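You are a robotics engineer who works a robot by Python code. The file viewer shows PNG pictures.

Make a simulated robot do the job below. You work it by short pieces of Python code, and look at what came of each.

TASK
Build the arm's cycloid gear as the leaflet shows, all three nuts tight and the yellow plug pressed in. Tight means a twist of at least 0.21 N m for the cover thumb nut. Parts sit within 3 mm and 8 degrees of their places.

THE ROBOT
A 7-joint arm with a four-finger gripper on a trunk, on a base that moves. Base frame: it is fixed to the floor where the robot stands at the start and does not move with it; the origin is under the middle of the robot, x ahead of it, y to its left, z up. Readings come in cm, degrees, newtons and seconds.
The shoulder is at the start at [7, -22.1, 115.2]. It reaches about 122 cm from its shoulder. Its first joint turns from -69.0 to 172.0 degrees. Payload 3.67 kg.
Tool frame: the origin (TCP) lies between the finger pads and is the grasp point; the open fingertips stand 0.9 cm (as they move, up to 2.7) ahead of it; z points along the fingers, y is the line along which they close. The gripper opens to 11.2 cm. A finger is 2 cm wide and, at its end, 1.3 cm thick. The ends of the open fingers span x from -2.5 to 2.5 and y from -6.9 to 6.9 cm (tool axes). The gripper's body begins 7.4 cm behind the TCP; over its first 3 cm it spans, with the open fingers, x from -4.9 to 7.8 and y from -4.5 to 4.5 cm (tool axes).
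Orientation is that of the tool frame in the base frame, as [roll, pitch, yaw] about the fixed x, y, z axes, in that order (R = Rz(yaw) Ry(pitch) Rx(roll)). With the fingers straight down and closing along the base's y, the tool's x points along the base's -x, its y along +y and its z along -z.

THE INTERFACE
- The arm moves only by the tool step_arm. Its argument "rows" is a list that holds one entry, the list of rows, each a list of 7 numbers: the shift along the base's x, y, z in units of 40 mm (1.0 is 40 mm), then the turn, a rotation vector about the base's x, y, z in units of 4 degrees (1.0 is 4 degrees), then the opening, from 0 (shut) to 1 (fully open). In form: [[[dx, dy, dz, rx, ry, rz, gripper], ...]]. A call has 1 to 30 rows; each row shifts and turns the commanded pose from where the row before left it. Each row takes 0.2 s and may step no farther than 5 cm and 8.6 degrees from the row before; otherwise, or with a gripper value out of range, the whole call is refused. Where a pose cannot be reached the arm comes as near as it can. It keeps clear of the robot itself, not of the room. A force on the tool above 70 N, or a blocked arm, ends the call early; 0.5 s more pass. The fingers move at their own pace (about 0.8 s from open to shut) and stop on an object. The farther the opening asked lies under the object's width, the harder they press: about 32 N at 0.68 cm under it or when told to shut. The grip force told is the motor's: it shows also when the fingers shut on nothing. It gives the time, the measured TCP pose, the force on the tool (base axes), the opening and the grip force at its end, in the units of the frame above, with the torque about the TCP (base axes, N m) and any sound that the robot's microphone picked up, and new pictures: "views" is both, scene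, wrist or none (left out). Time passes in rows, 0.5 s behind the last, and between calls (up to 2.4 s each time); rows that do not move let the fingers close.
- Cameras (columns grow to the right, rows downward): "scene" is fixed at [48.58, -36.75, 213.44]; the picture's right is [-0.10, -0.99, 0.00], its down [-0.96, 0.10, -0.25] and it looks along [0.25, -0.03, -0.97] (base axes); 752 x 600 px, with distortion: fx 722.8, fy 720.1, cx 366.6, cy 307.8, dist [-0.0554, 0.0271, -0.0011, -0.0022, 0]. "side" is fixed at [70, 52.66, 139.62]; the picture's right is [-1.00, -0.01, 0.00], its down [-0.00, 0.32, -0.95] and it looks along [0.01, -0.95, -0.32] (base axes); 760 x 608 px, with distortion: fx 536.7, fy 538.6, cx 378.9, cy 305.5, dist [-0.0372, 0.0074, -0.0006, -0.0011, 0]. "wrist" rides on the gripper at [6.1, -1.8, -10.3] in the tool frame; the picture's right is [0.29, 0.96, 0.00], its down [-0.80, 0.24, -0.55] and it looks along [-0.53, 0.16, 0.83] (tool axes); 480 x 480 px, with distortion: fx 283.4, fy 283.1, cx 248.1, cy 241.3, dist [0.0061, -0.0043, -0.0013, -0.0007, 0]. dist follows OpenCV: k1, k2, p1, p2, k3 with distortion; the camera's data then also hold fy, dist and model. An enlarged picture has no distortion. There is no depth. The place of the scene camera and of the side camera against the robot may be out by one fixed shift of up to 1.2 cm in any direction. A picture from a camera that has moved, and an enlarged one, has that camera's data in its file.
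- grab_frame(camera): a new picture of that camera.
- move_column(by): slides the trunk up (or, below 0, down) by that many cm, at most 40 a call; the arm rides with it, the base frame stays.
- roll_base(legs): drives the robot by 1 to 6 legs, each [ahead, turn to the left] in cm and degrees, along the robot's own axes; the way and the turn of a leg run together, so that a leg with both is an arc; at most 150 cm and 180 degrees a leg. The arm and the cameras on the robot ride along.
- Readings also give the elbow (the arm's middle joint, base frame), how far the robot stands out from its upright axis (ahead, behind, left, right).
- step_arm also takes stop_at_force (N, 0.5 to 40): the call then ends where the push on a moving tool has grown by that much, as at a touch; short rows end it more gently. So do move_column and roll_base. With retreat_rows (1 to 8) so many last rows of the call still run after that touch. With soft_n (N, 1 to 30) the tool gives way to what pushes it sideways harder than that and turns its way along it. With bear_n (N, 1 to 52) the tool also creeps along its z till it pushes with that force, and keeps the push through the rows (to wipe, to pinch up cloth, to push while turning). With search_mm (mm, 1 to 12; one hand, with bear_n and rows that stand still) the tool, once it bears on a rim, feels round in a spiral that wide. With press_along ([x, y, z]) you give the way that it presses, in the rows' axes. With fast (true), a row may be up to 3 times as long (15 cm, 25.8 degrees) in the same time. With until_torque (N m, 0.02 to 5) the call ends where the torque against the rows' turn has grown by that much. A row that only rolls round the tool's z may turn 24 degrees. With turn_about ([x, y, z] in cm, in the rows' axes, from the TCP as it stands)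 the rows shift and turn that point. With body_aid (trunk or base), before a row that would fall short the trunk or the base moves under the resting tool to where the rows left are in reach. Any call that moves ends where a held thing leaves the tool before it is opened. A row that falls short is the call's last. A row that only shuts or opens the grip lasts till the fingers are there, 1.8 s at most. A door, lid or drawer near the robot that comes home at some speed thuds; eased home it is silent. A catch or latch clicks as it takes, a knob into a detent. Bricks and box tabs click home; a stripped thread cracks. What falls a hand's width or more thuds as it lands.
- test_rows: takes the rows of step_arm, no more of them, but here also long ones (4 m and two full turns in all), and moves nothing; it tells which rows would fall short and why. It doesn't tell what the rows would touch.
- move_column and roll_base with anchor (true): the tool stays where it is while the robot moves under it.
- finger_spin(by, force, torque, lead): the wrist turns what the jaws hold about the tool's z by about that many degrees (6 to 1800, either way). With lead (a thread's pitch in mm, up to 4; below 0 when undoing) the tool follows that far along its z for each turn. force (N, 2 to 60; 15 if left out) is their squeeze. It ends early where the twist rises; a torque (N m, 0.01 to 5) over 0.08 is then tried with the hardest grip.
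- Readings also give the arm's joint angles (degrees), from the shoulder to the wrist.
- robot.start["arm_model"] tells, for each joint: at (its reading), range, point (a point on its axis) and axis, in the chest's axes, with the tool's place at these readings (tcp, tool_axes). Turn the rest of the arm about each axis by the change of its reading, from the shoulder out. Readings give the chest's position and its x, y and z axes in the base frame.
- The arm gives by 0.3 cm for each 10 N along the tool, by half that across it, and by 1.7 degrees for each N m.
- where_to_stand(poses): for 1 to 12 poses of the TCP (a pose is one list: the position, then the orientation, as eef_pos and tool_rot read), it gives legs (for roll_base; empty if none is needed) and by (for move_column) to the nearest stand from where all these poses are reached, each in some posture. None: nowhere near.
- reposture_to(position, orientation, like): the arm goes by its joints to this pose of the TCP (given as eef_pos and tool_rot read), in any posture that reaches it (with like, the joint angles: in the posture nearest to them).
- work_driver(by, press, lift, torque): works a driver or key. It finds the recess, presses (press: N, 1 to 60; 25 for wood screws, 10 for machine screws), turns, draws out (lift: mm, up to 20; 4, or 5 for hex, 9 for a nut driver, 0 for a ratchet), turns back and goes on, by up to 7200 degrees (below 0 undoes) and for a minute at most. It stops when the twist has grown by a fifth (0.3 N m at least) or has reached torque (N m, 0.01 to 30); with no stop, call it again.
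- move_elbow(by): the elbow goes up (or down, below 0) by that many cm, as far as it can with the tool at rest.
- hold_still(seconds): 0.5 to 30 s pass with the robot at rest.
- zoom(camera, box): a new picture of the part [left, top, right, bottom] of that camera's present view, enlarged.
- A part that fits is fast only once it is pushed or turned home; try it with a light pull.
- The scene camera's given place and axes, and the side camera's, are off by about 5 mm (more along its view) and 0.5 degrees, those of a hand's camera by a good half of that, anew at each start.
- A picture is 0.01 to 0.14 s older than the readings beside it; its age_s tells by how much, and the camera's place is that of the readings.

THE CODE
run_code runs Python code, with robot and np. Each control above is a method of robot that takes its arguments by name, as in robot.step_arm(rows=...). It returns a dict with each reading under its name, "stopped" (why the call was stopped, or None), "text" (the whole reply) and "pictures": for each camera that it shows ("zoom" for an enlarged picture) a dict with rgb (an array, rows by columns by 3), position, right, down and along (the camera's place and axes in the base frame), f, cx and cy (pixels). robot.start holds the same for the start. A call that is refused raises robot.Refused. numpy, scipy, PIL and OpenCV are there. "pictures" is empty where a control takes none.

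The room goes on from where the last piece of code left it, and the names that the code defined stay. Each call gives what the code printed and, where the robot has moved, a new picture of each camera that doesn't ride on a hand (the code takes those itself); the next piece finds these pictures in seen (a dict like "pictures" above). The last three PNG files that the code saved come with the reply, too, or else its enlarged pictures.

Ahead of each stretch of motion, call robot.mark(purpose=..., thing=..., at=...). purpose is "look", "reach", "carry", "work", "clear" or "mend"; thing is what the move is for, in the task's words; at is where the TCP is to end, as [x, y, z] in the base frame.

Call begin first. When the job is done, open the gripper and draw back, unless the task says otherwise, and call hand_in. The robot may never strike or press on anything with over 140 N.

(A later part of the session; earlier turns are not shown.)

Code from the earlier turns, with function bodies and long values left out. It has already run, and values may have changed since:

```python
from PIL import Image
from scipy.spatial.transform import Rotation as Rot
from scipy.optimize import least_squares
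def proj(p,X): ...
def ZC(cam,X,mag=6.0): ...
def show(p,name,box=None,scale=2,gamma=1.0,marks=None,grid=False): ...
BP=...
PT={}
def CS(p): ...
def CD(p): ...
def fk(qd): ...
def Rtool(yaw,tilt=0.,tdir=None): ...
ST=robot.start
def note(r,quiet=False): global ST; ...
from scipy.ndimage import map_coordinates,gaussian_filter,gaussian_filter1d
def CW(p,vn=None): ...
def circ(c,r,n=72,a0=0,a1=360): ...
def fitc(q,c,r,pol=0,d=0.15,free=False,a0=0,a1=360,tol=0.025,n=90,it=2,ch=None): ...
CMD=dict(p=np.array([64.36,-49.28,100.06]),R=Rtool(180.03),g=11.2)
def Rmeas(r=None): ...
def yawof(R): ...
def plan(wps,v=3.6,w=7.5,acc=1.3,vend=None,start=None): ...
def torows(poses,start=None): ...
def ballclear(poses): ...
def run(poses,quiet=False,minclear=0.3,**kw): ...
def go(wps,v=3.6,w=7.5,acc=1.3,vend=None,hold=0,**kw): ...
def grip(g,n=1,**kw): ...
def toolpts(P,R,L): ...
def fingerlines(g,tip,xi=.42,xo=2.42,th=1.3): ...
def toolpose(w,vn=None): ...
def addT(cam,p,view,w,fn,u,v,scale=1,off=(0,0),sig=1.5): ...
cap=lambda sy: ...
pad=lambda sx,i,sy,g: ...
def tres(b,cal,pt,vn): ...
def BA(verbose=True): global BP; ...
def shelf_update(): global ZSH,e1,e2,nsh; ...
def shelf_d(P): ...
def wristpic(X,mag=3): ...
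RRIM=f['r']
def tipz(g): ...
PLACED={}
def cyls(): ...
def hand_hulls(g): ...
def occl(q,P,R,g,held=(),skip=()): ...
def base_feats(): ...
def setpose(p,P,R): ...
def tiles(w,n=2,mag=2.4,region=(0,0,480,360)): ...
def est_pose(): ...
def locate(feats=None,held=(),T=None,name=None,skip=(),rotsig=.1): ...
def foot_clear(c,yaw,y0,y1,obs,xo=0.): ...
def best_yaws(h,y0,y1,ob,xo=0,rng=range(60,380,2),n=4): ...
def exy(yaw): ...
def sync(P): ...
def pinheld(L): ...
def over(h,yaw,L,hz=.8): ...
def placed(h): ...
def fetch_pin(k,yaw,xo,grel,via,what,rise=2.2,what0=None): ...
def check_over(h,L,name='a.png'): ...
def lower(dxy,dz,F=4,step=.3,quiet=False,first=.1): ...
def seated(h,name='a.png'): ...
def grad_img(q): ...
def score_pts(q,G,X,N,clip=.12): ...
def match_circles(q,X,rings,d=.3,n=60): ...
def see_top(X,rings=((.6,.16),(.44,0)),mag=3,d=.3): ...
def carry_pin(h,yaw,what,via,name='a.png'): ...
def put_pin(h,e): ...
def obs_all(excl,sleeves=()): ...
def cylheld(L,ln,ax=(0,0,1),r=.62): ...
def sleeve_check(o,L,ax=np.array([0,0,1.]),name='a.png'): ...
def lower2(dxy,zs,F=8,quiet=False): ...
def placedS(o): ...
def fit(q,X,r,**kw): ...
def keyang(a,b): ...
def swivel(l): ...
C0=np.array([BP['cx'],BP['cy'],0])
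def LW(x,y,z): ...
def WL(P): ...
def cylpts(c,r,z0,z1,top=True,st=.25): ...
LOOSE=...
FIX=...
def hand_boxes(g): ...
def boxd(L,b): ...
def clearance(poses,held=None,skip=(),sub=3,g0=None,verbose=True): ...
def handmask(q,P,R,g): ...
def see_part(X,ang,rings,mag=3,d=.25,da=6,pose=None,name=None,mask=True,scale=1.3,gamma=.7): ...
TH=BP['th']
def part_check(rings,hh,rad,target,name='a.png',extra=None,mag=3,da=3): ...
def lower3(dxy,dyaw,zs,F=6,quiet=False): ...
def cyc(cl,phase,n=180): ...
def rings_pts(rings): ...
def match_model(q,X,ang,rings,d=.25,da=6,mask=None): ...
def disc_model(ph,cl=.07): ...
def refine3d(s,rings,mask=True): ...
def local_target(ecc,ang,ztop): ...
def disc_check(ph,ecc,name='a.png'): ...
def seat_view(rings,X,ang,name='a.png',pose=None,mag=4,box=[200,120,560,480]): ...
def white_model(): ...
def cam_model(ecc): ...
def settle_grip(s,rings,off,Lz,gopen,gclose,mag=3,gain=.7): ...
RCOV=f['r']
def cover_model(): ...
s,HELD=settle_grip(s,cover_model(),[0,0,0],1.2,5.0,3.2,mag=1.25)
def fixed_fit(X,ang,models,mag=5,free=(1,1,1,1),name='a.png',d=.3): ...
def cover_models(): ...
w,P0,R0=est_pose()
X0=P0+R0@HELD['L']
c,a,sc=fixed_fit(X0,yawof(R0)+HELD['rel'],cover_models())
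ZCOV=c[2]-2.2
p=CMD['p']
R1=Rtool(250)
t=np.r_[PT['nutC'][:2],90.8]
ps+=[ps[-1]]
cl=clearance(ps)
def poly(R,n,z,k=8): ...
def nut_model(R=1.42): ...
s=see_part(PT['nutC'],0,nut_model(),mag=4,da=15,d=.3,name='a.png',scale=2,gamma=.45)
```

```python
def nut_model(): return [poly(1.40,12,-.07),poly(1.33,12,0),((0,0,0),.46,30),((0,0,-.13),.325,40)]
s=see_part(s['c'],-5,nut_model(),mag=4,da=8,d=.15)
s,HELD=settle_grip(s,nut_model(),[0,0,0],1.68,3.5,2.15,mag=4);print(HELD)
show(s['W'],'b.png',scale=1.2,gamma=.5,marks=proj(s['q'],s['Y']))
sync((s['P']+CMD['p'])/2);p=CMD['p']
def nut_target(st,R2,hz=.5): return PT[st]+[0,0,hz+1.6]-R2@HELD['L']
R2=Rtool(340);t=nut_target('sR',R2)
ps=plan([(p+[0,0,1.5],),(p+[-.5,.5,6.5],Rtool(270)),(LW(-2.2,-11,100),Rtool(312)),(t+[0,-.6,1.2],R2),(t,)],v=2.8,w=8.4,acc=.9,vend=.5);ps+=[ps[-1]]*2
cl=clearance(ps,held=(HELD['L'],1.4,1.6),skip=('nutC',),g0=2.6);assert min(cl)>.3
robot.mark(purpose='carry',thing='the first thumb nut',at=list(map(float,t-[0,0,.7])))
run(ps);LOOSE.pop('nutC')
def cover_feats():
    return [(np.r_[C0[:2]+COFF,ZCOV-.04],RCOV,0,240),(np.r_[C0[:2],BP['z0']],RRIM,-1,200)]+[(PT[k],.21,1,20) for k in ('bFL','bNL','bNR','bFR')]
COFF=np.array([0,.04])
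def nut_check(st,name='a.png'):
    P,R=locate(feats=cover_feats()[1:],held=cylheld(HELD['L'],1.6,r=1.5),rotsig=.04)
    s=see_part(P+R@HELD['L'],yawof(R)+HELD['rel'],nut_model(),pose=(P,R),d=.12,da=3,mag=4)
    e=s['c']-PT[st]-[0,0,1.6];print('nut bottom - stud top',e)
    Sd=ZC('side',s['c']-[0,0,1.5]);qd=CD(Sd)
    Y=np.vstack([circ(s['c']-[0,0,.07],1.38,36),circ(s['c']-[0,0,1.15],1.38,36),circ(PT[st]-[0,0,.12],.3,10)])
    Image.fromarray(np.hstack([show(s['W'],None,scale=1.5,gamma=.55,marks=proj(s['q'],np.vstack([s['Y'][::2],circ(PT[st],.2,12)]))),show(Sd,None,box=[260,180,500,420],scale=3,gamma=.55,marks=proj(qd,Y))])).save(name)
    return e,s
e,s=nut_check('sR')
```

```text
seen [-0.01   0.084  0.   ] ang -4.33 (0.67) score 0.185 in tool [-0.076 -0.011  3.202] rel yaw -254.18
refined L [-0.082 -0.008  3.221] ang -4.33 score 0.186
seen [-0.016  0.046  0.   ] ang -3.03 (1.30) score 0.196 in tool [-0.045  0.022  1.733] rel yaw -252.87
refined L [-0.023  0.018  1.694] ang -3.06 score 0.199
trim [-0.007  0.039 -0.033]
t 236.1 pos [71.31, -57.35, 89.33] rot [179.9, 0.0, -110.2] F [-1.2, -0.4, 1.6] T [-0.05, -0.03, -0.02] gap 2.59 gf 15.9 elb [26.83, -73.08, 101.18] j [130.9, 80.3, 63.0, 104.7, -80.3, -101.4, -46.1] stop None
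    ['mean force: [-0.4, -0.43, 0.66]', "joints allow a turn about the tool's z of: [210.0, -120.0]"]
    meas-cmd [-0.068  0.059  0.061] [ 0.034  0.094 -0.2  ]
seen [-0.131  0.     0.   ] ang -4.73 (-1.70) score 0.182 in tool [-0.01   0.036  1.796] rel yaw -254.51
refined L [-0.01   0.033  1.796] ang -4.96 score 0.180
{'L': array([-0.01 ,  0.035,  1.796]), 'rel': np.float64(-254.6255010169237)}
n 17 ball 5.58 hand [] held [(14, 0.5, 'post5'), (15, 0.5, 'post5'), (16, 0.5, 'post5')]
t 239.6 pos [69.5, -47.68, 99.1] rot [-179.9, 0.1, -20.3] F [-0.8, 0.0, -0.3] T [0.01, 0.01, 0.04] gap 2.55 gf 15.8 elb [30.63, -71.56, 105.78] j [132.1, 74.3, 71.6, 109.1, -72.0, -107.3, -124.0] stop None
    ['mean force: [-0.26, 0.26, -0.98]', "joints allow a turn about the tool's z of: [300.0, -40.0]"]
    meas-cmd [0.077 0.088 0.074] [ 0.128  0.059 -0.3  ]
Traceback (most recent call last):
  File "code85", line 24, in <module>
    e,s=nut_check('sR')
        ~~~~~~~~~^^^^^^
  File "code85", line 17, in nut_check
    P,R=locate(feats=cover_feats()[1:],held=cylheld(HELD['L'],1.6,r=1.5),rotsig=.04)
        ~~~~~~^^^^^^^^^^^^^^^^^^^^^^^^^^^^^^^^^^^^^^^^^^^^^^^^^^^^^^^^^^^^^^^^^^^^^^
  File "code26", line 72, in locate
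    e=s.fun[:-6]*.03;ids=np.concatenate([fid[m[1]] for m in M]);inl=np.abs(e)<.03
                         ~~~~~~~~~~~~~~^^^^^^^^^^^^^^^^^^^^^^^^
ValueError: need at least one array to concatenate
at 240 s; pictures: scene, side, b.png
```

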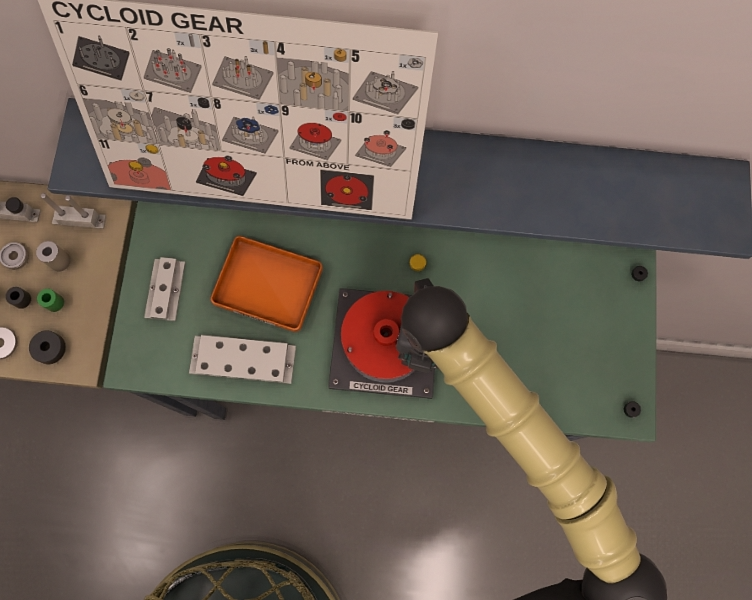

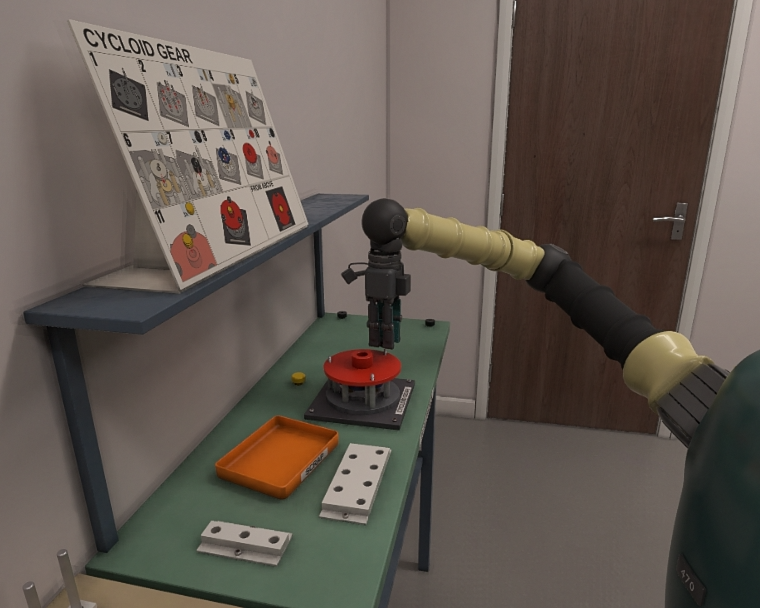

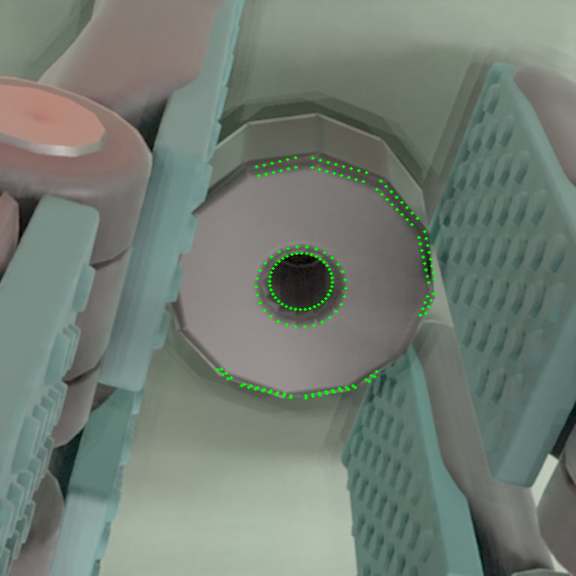

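```python
qs=CS(ZC('scene',np.r_[C0[:2],ZCOV],6))
f1=fitc(qs,np.r_[C0[:2],ZCOV-.04],RCOV,pol=-1,d=.2,n=200,a0=-10,a1=110,ch=[.1,-.1,0]);f2=fitc(qs,np.r_[C0[:2],ZCOV+2.2],1.06,pol=0,d=.2);f3=fitc(qs,np.r_[PT['sL'][:2],ZCOV],.455,pol=0,d=.15,a0=100,a1=260)
print(f1['c']-C0,f1['frac'],f2['c']-C0,f2['frac'],f3['c']-PT['sL'])
COFF=(f1['c']+f2['c'])[:2]/2-C0[:2]
import re
def locate2(feats,held=(),skip=(),rotsig=.04,name=None):
    w,P0,R0=est_pose();T=tiles(w);g=ST['finger_gap']
    ims=[gaussian_filter(np.sqrt(t['rgb'].astype(np.float32)+4),(.7,.7,0)) for t in T]
    def cams(x):
        R=Rot.from_rotvec(np.radians(x[3:])).as_matrix()@R0
        return [CW(setpose(t,P0+x[:3],R)) for t in T]
    x=np.zeros(6)
    Xs=np.vstack([circ(c,r,n) for c,r,pol,n in feats]);Ns=np.vstack([circ([0,0,0],1,n) for c,r,pol,n in feats]);fid=np.concatenate([[i]*f[3] for i,f in enumerate(feats)])
    for dd in (.3,.12,.06):
        qs=cams(x);M=[];rs=np.arange(-dd-.04,dd+.04,.005);used=np.zeros(len(Xs),bool)
        for ti,q in enumerate(qs):
            m=occl(q,P0+x[:3],R0,g,held,skip);uv=proj(q,Xs);ok=(uv>12).all(1)&(uv<467).all(1)&((Xs-q['position'])@q['along']>1)&~used
            idx=np.where(ok)[0];idx=idx[m[uv[idx,1].astype(int),uv[idx,0].astype(int)]==0]
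            if not len(idx): continue
            used[idx]=True
            S=proj(q,(Xs[idx,None]+Ns[idx,None]*rs[None,:,None]).reshape(-1,3))
            v=np.stack([map_coordinates(ims[ti][...,c],[S[:,1],S[:,0]],order=1,mode='nearest').reshape(len(idx),-1) for c in range(3)],-1)
            gr=np.linalg.norm(gaussian_filter1d(v,2.5,axis=1,order=1),axis=2);gr[:,:6]=0;gr[:,-6:]=0
            j=gr.argmax(1);good=(gr.max(1)>.03)&(j>6)&(j<len(rs)-7)
            if good.any(): M.append((ti,idx[good],S.reshape(len(idx),-1,2)[np.arange(len(idx)),j][good]))
        def res(x):
            qs=cams(x);r=[]
            for ti,idx,uv in M:
                a=proj(qs[ti],Xs[idx]);t=proj(qs[ti],Xs[idx]+.01*np.cross([0,0,1],Ns[idx]))-a;t/=np.linalg.norm(t,axis=1)[:,None]
                sc=qs[ti]['f']/((Xs[idx]-qs[ti]['position'])@qs[ti]['along'])
                r.append(((uv-a)[:,0]*t[:,1]-(uv-a)[:,1]*t[:,0])/sc/.03)
            return np.concatenate(r+[x[:3]/.08*.6,x[3:]/rotsig*1.5])
        s=least_squares(res,x,loss='cauchy',f_scale=1 if dd<.2 else 2);x=s.x
    e=s.fun[:-6]*.03;ids=np.concatenate([fid[m[1]] for m in M]);inl=np.abs(e)<.03
    R=Rot.from_rotvec(np.radians(x[3:])).as_matrix()@R0;P=P0+x[:3]
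    print('locate: P',P,'P-cmd',P-CMD['p'],'x',x,'inl',np.bincount(ids[inl],minlength=len(feats)),'out',int((~inl).sum()),'rms %.3f'%np.sqrt((e[inl]**2).mean()))
    return P,R
def cover_feats():
    c=C0[:2]+COFF
    return [(np.r_[c,ZCOV-.04],RCOV,0,240),(np.r_[c,ZCOV+2.2],1.06,0,60),(np.r_[c,ZCOV+2.16],2.09,0,80)]
def nut_check(st,name='a.png',ax=None):
    P,R=locate2(cover_feats(),held=cylheld(HELD['L'],1.6,r=1.5),skip=[C0])
    s=see_part(P+R@HELD['L'],yawof(R)+HELD['rel'],nut_model(),pose=(P,R),d=.12,da=3,mag=4)
    e=s['c']-PT[st]-[0,0,1.6];print('nut bottom - stud top',e)
    Sd=ZC('side',s['c']-[0,0,1.5]);qd=CD(Sd)
    Y=np.vstack([circ(s['c']-[0,0,.07],1.38,36),circ(s['c']-[0,0,1.15],1.38,36),circ(PT[st]-[0,0,.12],.3,10)])
    Image.fromarray(np.hstack([show(s['W'],None,scale=1.5,gamma=.55,marks=proj(s['q'],np.vstack([s['Y'][::2],circ(PT[st],.2,12)]))),show(Sd,None,box=[260,180,500,420],scale=3,gamma=.55,marks=proj(qd,Y))])).save(name)
    return e,s
e,s=nut_check('sR')
```

```text
[-0.023  0.068 94.049] 1.0 [-0.031  0.09  96.289] 0.6444444444444445 [ 0.085  0.119 -1.041]
locate: P [ 69.434 -47.779  99.097] P-cmd [ 0.011 -0.011  0.071] x [-0.168 -0.088  0.002 -0.012  0.002  0.   ] inl [60 28 13] out 54 rms 0.015
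seen [0.014 0.01  0.   ] ang 87.68 (2.55) score 0.206 in tool [-0.     0.02   1.796] rel yaw -252.08
nut bottom - stud top [0.028 0.001 0.571]
at 240 s; pictures: a.png
```

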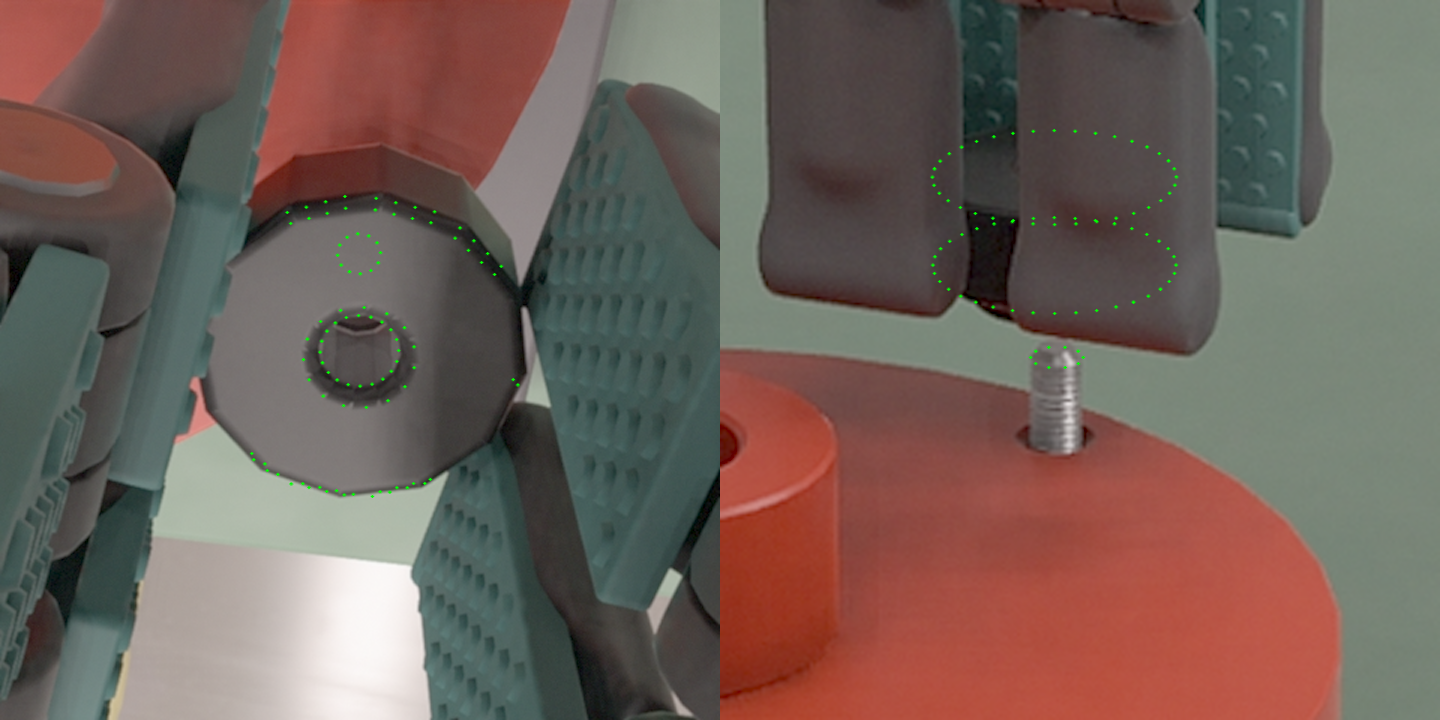

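```python
def finger_overlay(P,R,name='a.png',X=None):
    g=ST['finger_gap'];Sd=ZC('side',P+[0,0,-1.5]);qd=CD(Sd);tz=tipz(g)
    caps=np.vstack([np.array([sx*2.676,sy*(g/2+1.324),tz-5.02])+.45*np.c_[np.zeros(12),np.cos(np.arange(12)*np.pi/6),np.sin(np.arange(12)*np.pi/6)] for sx in (1,-1) for sy in (1,-1)])
    Y=toolpts(P,R,np.vstack([fingerlines(g+.06,tz,.5,2.55,1.28),caps]))
    show(Sd,name,box=[250,130,510,420],scale=3,gamma=.55,marks=proj(qd,Y))
finger_overlay(s['P'],s['R'])
```

```text
at 240 s; pictures: a.png
```

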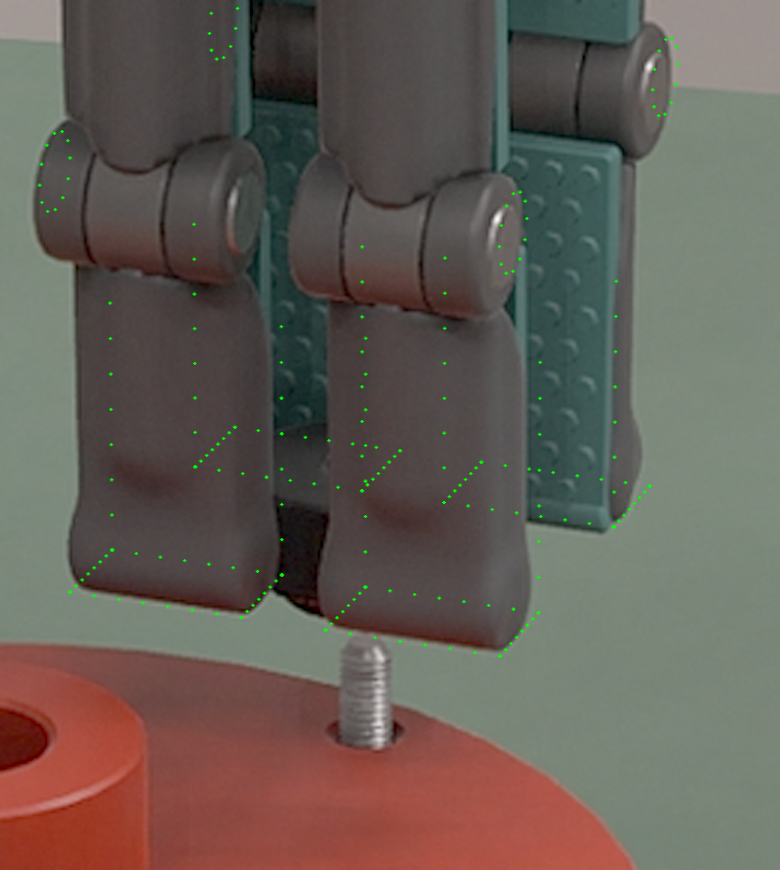

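```python
import inspect
print(CMD); print({k:v for k,v in ST.items() if k not in ('pictures','text')})
p=robot.grab_frame(camera='wrist')
from PIL import Image
Image.fromarray(p['pictures']['wrist']['rgb']).resize((960,960),Image.LANCZOS).save('w.png')
```

```text
{'p': array([ 69.423, -47.768,  99.026]), 'R': array([[ 0.94 , -0.342, -0.   ],
       [-0.342, -0.94 , -0.   ],
       [-0.   ,  0.   , -1.   ]]), 'g': 2.15}
{'stopped': None, 'clock': 239.6, 'eef_pos': [69.5, -47.68, 99.1], 'tool_rot': [-179.9, 0.1, -20.3], 'force': [-0.8, 0.0, -0.3], 'mean force': [-0.26, 0.26, -0.98], 'ft_torque': [0.01, 0.01, 0.04], 'finger_gap': 2.55, 'grip_force': 15.8, 'joint angles': [132.1, 74.3, 71.6, 109.1, -72.0, -107.3, -124.0], 'elbow': [30.63, -71.56, 105.78], "joints allow a turn about the tool's z of": [300.0, -40.0], 'trunk travel left (down, up)': [-39.9, 44.1], 'robot x, y, heading': [9.74, 0.03, -0.2], 'stands out': [68.5, 28.0, 30.0, 79.9], 'chest position': [9.95, -0.11, 95.14], 'chest axes': [[1.0, -0.0011, -0.0002], [0.0011, 1.0, 0.0007], [0.0002, -0.0007, 1.0]]}
at 240 s; pictures: w.png
```

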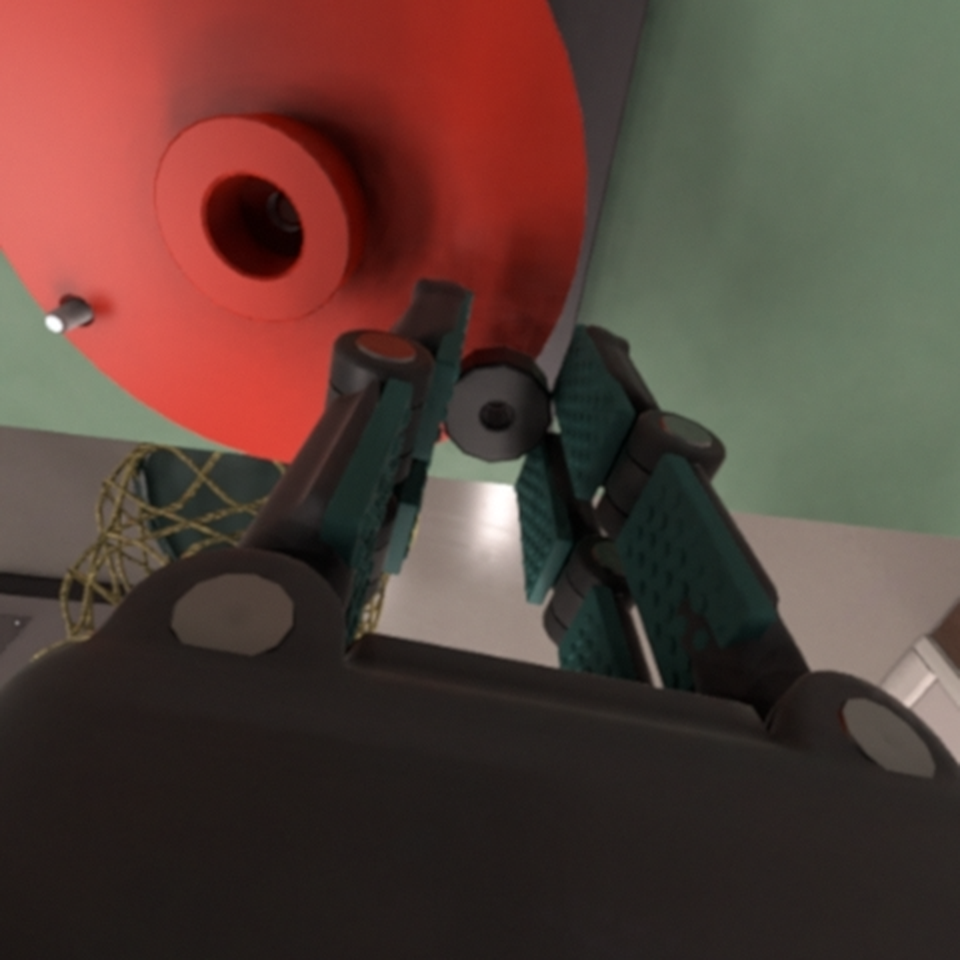

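```python
r=lower3((-0.06,0),0,[.2,.4,.55,.7,.8,.9,1.0,1.1,1.2],F=4)
e,s=nut_check('sR')
print(s['L'] if 'L' in s else None, CMD['p'])
```

```text
t 241.8 pos [69.45, -47.76, 97.88] rot [-179.8, 0.1, -20.4] F [0.4, 1.8, 0.2] T [0.13, -0.03, 0.0] gap 2.55 gf 15.6 elb [30.0, -71.54, 105.01] j [131.8, 75.0, 71.0, 109.9, -72.5, -106.4, -124.1] stop None
    ["joints allow a turn about the tool's z of: [300.0, -40.0]"]
    meas-cmd [0.087 0.008 0.054] [ 0.222  0.025 -0.4  ]
locate: P [ 69.283 -47.836  97.937] P-cmd [-0.08  -0.068  0.111] x [-0.191 -0.036  0.039 -0.016 -0.006  0.   ] inl [56 31 18] out 45 rms 0.016
seen [0.014 0.01  0.   ] ang 87.48 (2.45) score 0.203 in tool [-0.     0.02   1.796] rel yaw -252.18
nut bottom - stud top [-0.125 -0.051 -0.589]
[-0.     0.02   1.796] [ 69.363 -47.768  97.826]
at 242 s; pictures: scene, side, a.png
```

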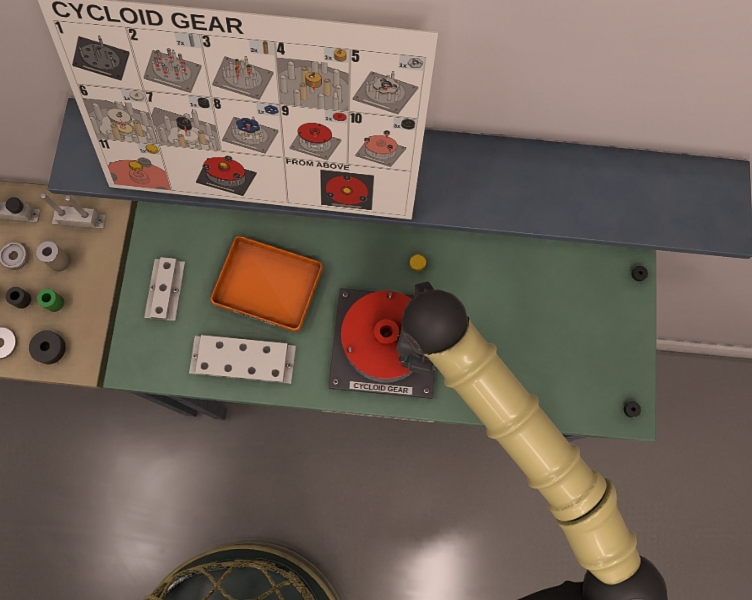

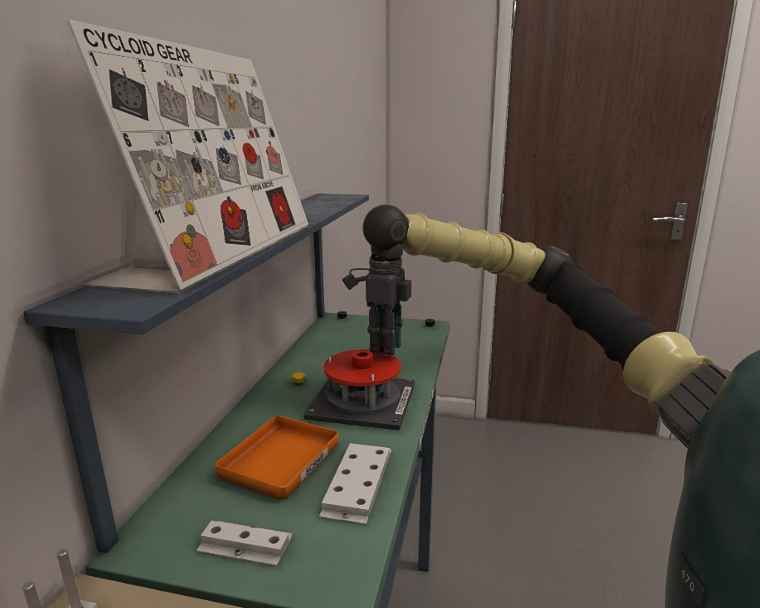

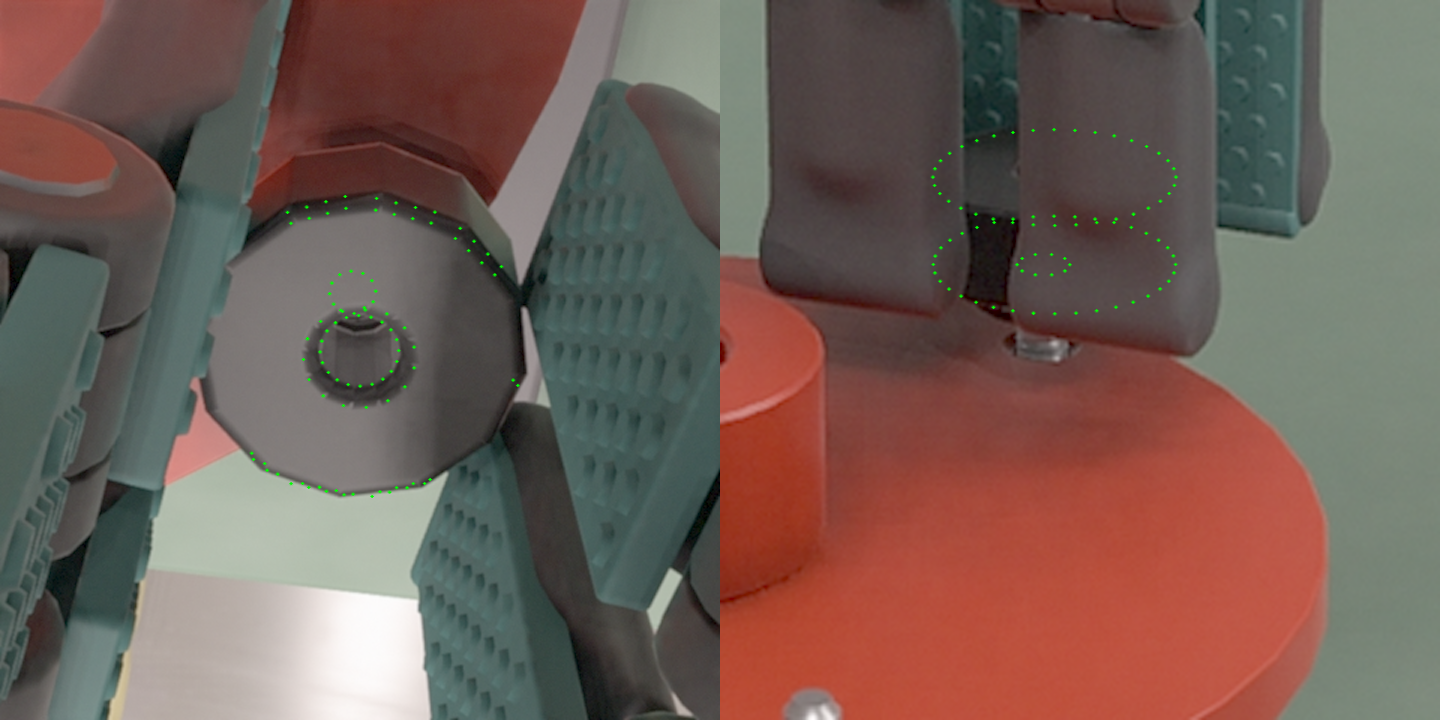

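```python
r=lower3((0.02,0.01),0,[.1,.2,.3,.4,.5,.6],F=4)
e,s=nut_check('sR')
print(s['L'] if 'L' in s else None, CMD['p'])
```

```text
t 243.0 pos [69.42, -47.75, 97.74] rot [-179.8, 0.1, -20.3] F [3.5, 1.6, -0.4] T [0.02, -0.04, 0.05] gap 2.59 gf 15.7 elb [30.0, -71.54, 105.01] j [131.8, 75.0, 70.9, 110.0, -72.6, -106.3, -124.0] stop stopped in row 3: the force on the tool changed by as much as was asked; the commanded pose now lies on the row's line, as far along as the tool got
    ["joints allow a turn about the tool's z of: [300.0, -40.0]", "stopped in row 3: the force on the tool changed by as much as was asked; the commanded pose now lies on the row's line, as far along as the tool got"]
locate: P [ 69.32  -47.788  97.734] P-cmd [-0.1   -0.038 -0.006] x [-0.174 -0.056  0.022 -0.009 -0.002  0.   ] inl [54 29 15] out 49 rms 0.015
seen [ 0.016 -0.009  0.   ] ang 81.42 (-3.65) score 0.213 in tool [0.008 0.038 1.796] rel yaw -258.28
nut bottom - stud top [-0.082 -0.023 -0.793]
[0.008 0.038 1.796] [ 69.42 -47.75  97.74]
at 243 s; pictures: scene, side, a.png
```

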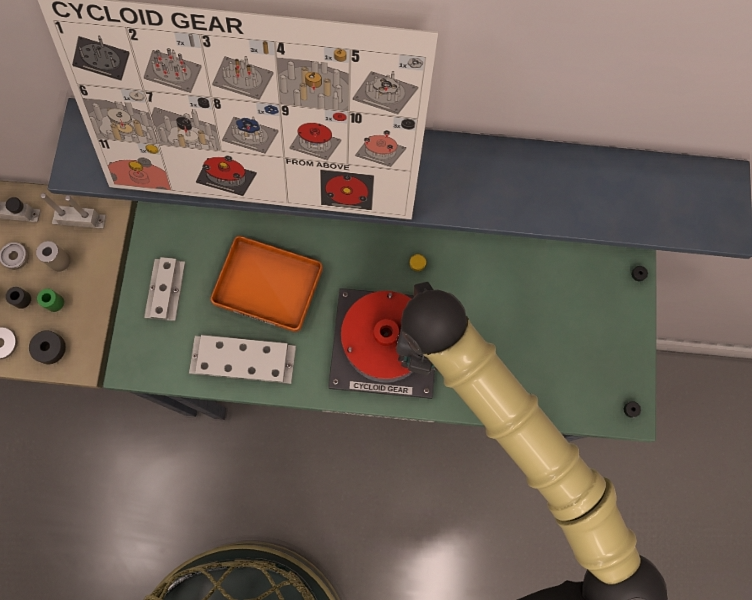

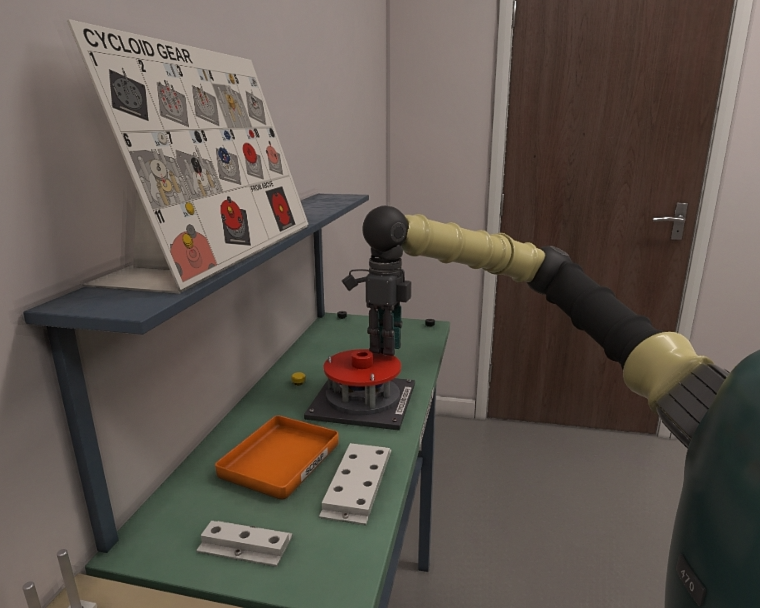

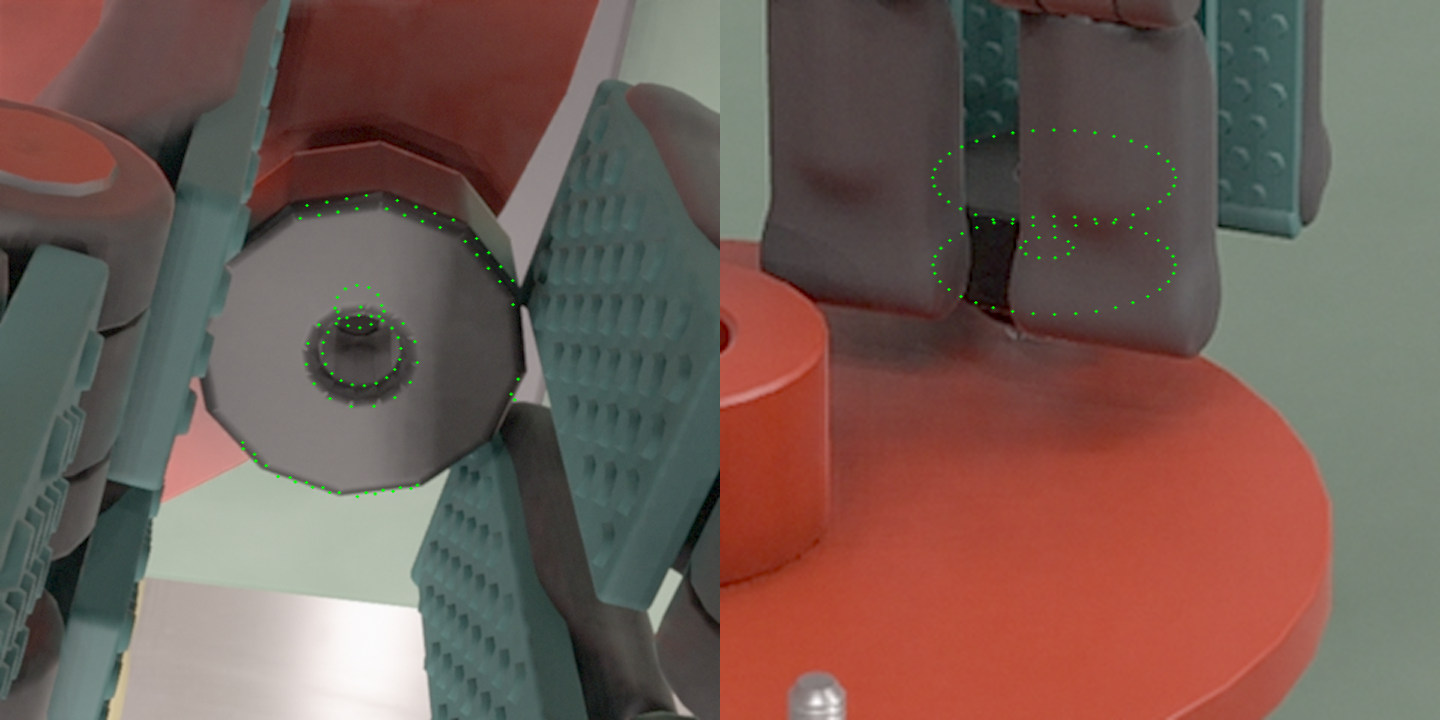

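```python
def rollposes(degs,g=None,dp=None):
    out=[];a=0
    for d in degs:
        a+=d
        out.append((CMD['p'].copy()+(0 if dp is None else np.array(dp)),CMD['R']@Rot.from_euler('z',a,degrees=True).as_matrix(),CMD['g'] if g is None else g))
    return out
robot.mark(purpose='work',thing='the first thumb nut',at=[69.42,-47.76,97.5])
r=run(rollposes([0,8,16]+[20]*10+[14,8]),bear_n=4,until_torque=0.3)
print(r['text'])
print(yawof(CMD['R']))
e,s=nut_check('sR')
```

```text
t 247.0 pos [69.5, -47.76, 97.45] rot [179.8, -0.2, 93.9] F [2.6, -0.9, 4.8] T [-0.06, -0.17, 0.0] gap 2.58 gf 14.8 elb [28.39, -70.93, 110.14] j [150.2, 72.0, 48.3, 110.0, -69.1, -99.9, 119.5] stop None
    ["joints allow a turn about the tool's z of: [50.0, -290.0]"]
clock: 247.0
eef_pos: [69.5, -47.76, 97.45]
tool_rot: [179.8, -0.2, 93.9]
force: [2.6, -0.9, 4.8]
ft_torque: [-0.06, -0.17, 0.0]
finger_gap: 2.58
grip_force: 14.8
joint angles: [150.2, 72.0, 48.3, 110.0, -69.1, -99.9, 119.5]
elbow: [28.39, -70.93, 110.14]
joints allow a turn about the tool's z of: [50.0, -290.0]
trunk travel left (down, up): [-39.8, 44.2]
robot x, y, heading: [9.74, 0.03, -0.2]
stands out: [65.4, 28.0, 30.0, 79.9]
chest position: [9.95, -0.11, 95.14]
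chest axes: [[1.0, -0.0012, -0.0002], [0.0012, 1.0, 0.0007], [0.0002, -0.0007, 1.0]]
94.0
locate: P [ 69.374 -47.838  97.613] P-cmd [-0.126 -0.078  0.163] x [-0.077 -0.115  0.052  0.004  0.003 -0.   ] inl [39 21 47] out 10 rms 0.011
seen [-0.025 -0.025  0.   ] ang -162.67 (-2.00) score 0.165 in tool [-0.033  0.008  1.796] rel yaw -256.63
nut bottom - stud top [-0.012 -0.068 -0.913]
at 247 s; pictures: scene, side, a.png
```

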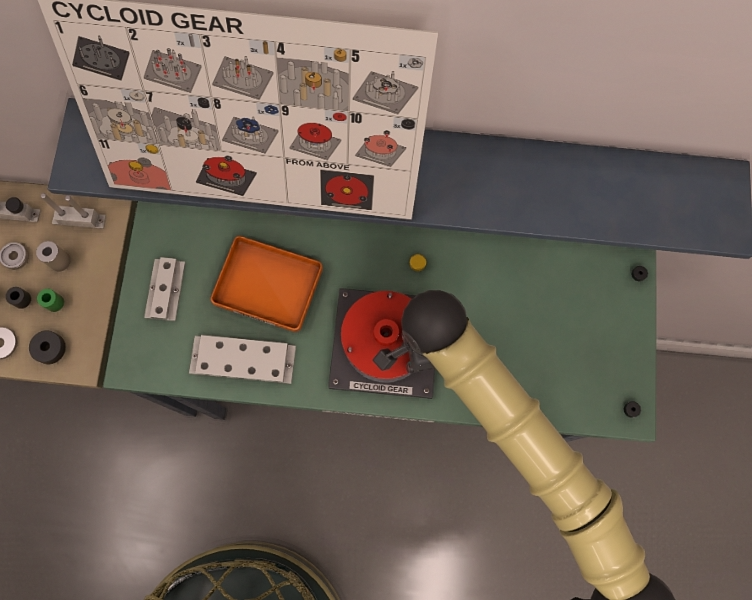

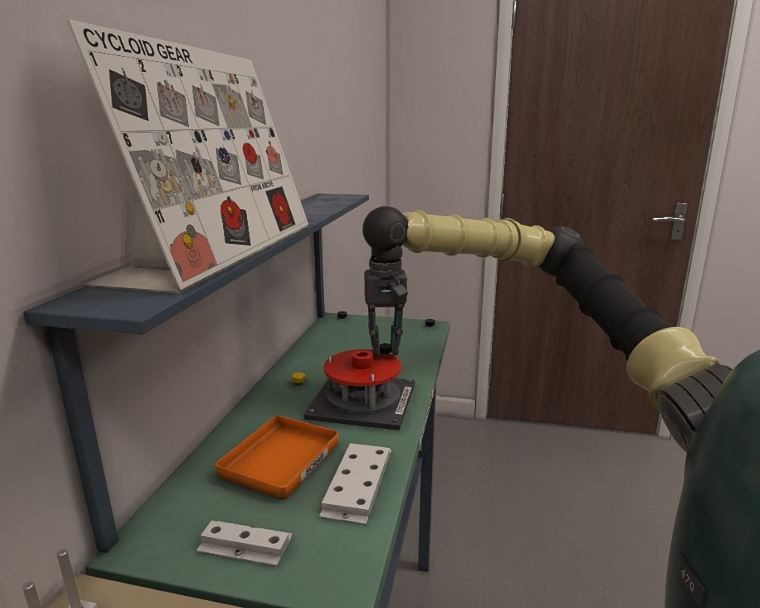

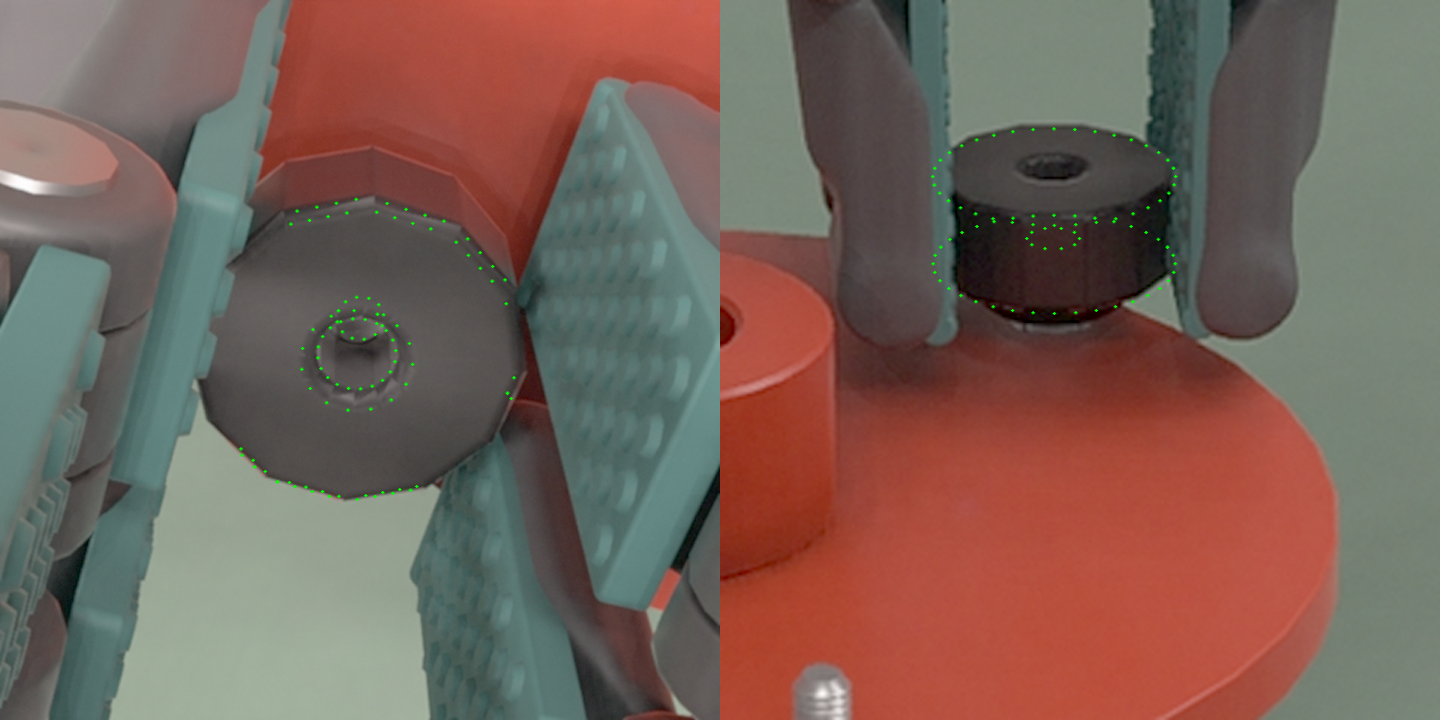

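```python
r=robot.finger_spin(by=900,force=15,torque=0.3,lead=1.0)
note(r);print(r['text'])
CMD.update(p=np.array(r['eef_pos'],float),R=Rtool(r['tool_rot'][2]),g=r['finger_gap'])
Sd=ZC('side',PT['sR']+[0,0,0]);Wz=robot.grab_frame(camera='wrist')['pictures']['wrist']
Image.fromarray(np.hstack([show(Wz,None,scale=1.5,gamma=.6),show(Sd,None,box=[260,180,500,420],scale=3,gamma=.55)])).save('a.png')
```

```text
t 308.4 pos [69.47, -47.66, 97.39] rot [-179.5, 0.5, 41.3] F [-0.2, -0.5, 0.4] T [0.01, 0.01, 0.02] gap 3.84 gf 0.0 elb [25.36, -66.33, 121.92] j [169.5, 58.6, 18.1, 109.7, -58.8, -85.4, 164.8] stop None
    ['mean force: [-0.08, 0.08, 0.03]', 'fingers rolled: 431.0', 'strokes: 9']
clock: 308.4
eef_pos: [69.47, -47.66, 97.39]
tool_rot: [-179.5, 0.5, 41.3]
force: [-0.2, -0.5, 0.4]
mean force: [-0.08, 0.08, 0.03]
ft_torque: [0.01, 0.01, 0.02]
finger_gap: 3.84
grip_force: 0.0
joint angles: [169.5, 58.6, 18.1, 109.7, -58.8, -85.4, 164.8]
elbow: [25.36, -66.33, 121.92]
trunk travel left (down, up): [-39.8, 44.2]
robot x, y, heading: [9.74, 0.03, -0.2]
stands out: [65.3, 28.0, 30.0, 75.7]
chest position: [9.91, -0.02, 94.96]
chest axes: [[1.0, -0.0011, -0.0001], [0.0011, 1.0, 0.0007], [0.0001, -0.0007, 1.0]]
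fingers rolled: 431.0
strokes: 9
at 308 s; pictures: scene, side, a.png
```

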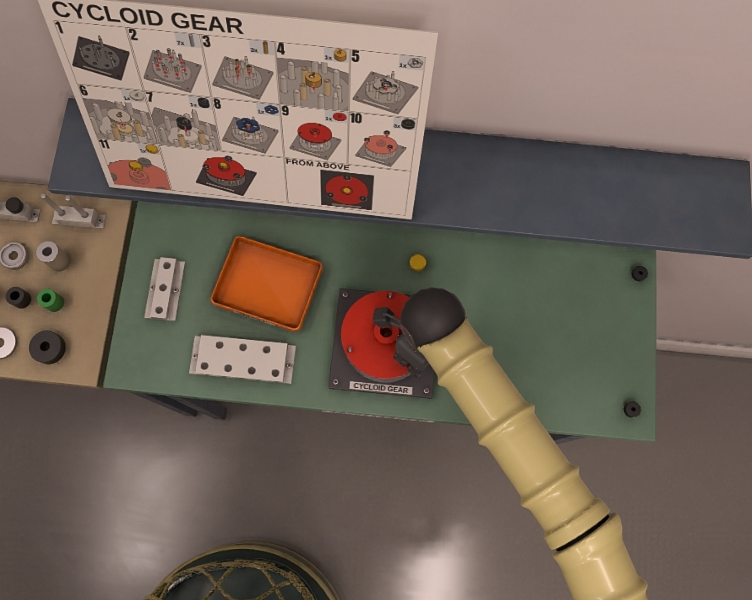

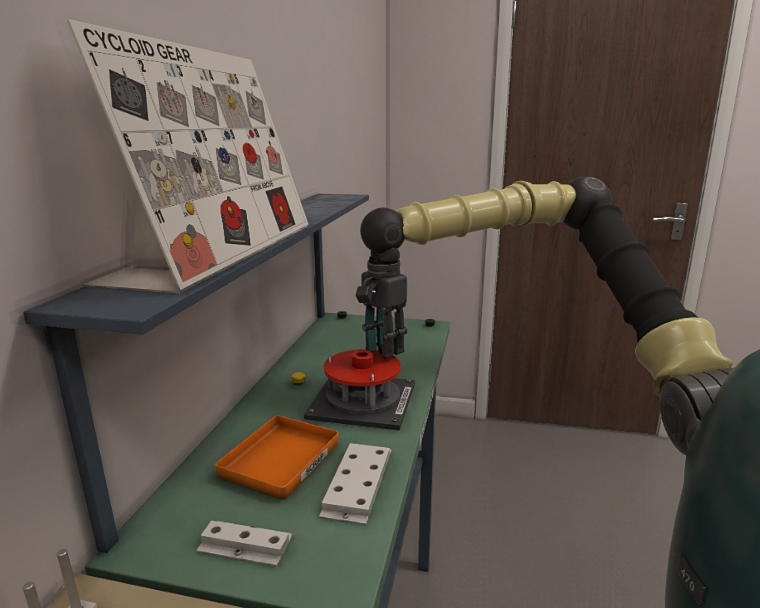

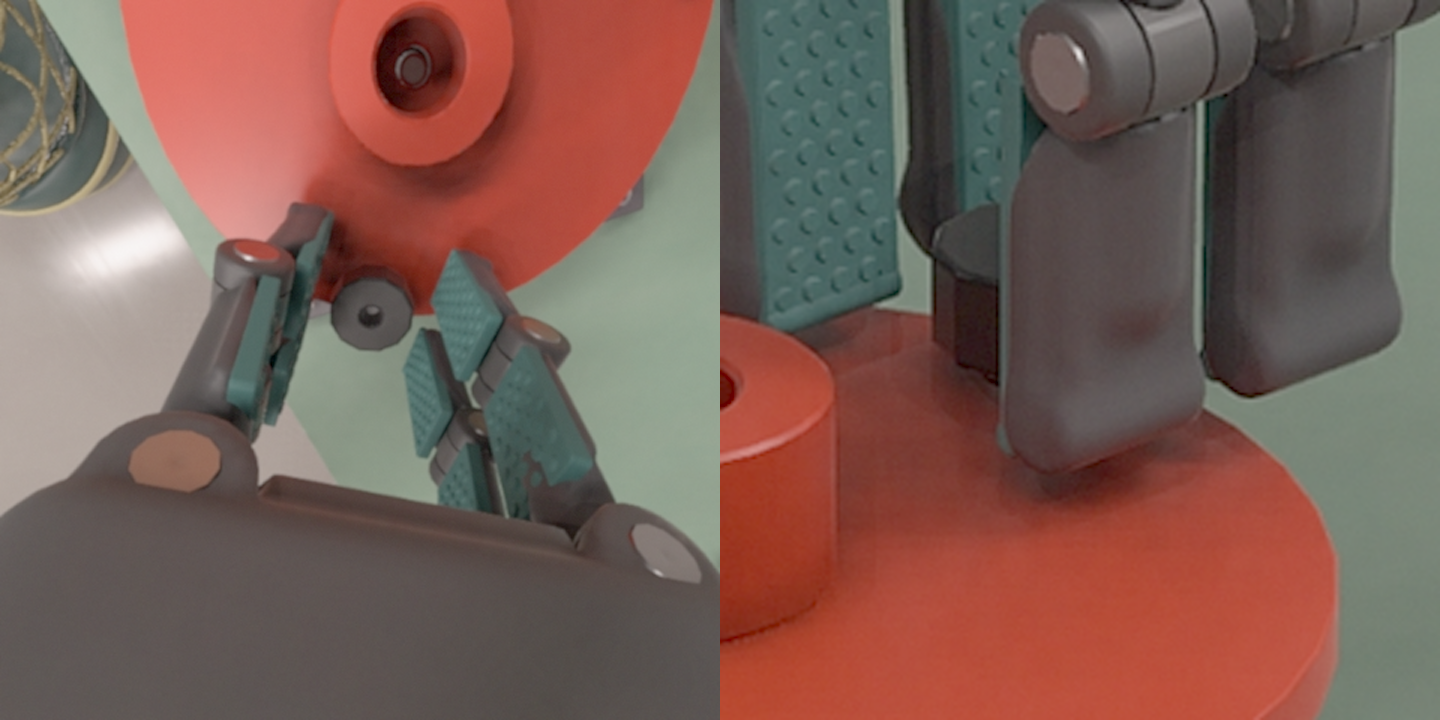

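```python
robot.mark(purpose='work',thing='the first thumb nut',at=[69.43,-47.76,97.45])
r=run(rollposes([-12,-22]+[-23]*9+[-19,-10],g=3.8))
print(yawof(CMD['R']))
P,R=locate2(cover_feats(),held=cylheld(HELD['L'],1.6,r=1.5),skip=[C0])
s=see_part(PT['sR']+[0,0,.62],yawof(R)+HELD['rel'],nut_model(),pose=(P,R),d=.2,da=15,mag=4)
print(refine3d(s,nut_model()))
Sd=ZC('side',PT['sR']+[0,0,0])
Image.fromarray(np.hstack([show(s['W'],None,scale=1.5,gamma=.55,marks=proj(s['q'],s['Y'][::2])),show(Sd,None,box=[260,180,500,420],scale=3,gamma=.55)])).save('a.png')
```

```text
t 311.5 pos [69.46, -47.66, 97.34] rot [-179.8, 0.9, -48.6] F [-0.2, -0.8, 0.0] T [0.04, 0.0, 0.01] gap 3.84 gf 0.1 elb [28.35, -70.75, 109.96] j [150.1, 71.9, 47.8, 109.8, -68.5, -99.5, -98.2] stop None
    ["joints allow a turn about the tool's z of: [270.0, -70.0]"]
    meas-cmd [-0.01  0.   -0.05] [0.808 0.444 0.098]
311.3
locate: P [ 69.397 -47.714  97.367] P-cmd [-0.073 -0.054 -0.023] x [-0.172 -0.036 -0.007 -0.013  0.004  0.   ] inl [45 26 14] out 19 rms 0.014
seen [-0.101  0.049  0.   ] ang 69.26 (12.50) score 0.195 in tool [-0.012  0.104  1.616] rel yaw -242.13
refined L [-0.009  0.102  1.608] ang 69.48 score 0.196
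(array([ 69.303, -47.75 ,  95.759]), np.float64(69.4803385626156), array([-0.009,  0.102,  1.608]))
at 312 s; pictures: scene, side, a.png
```

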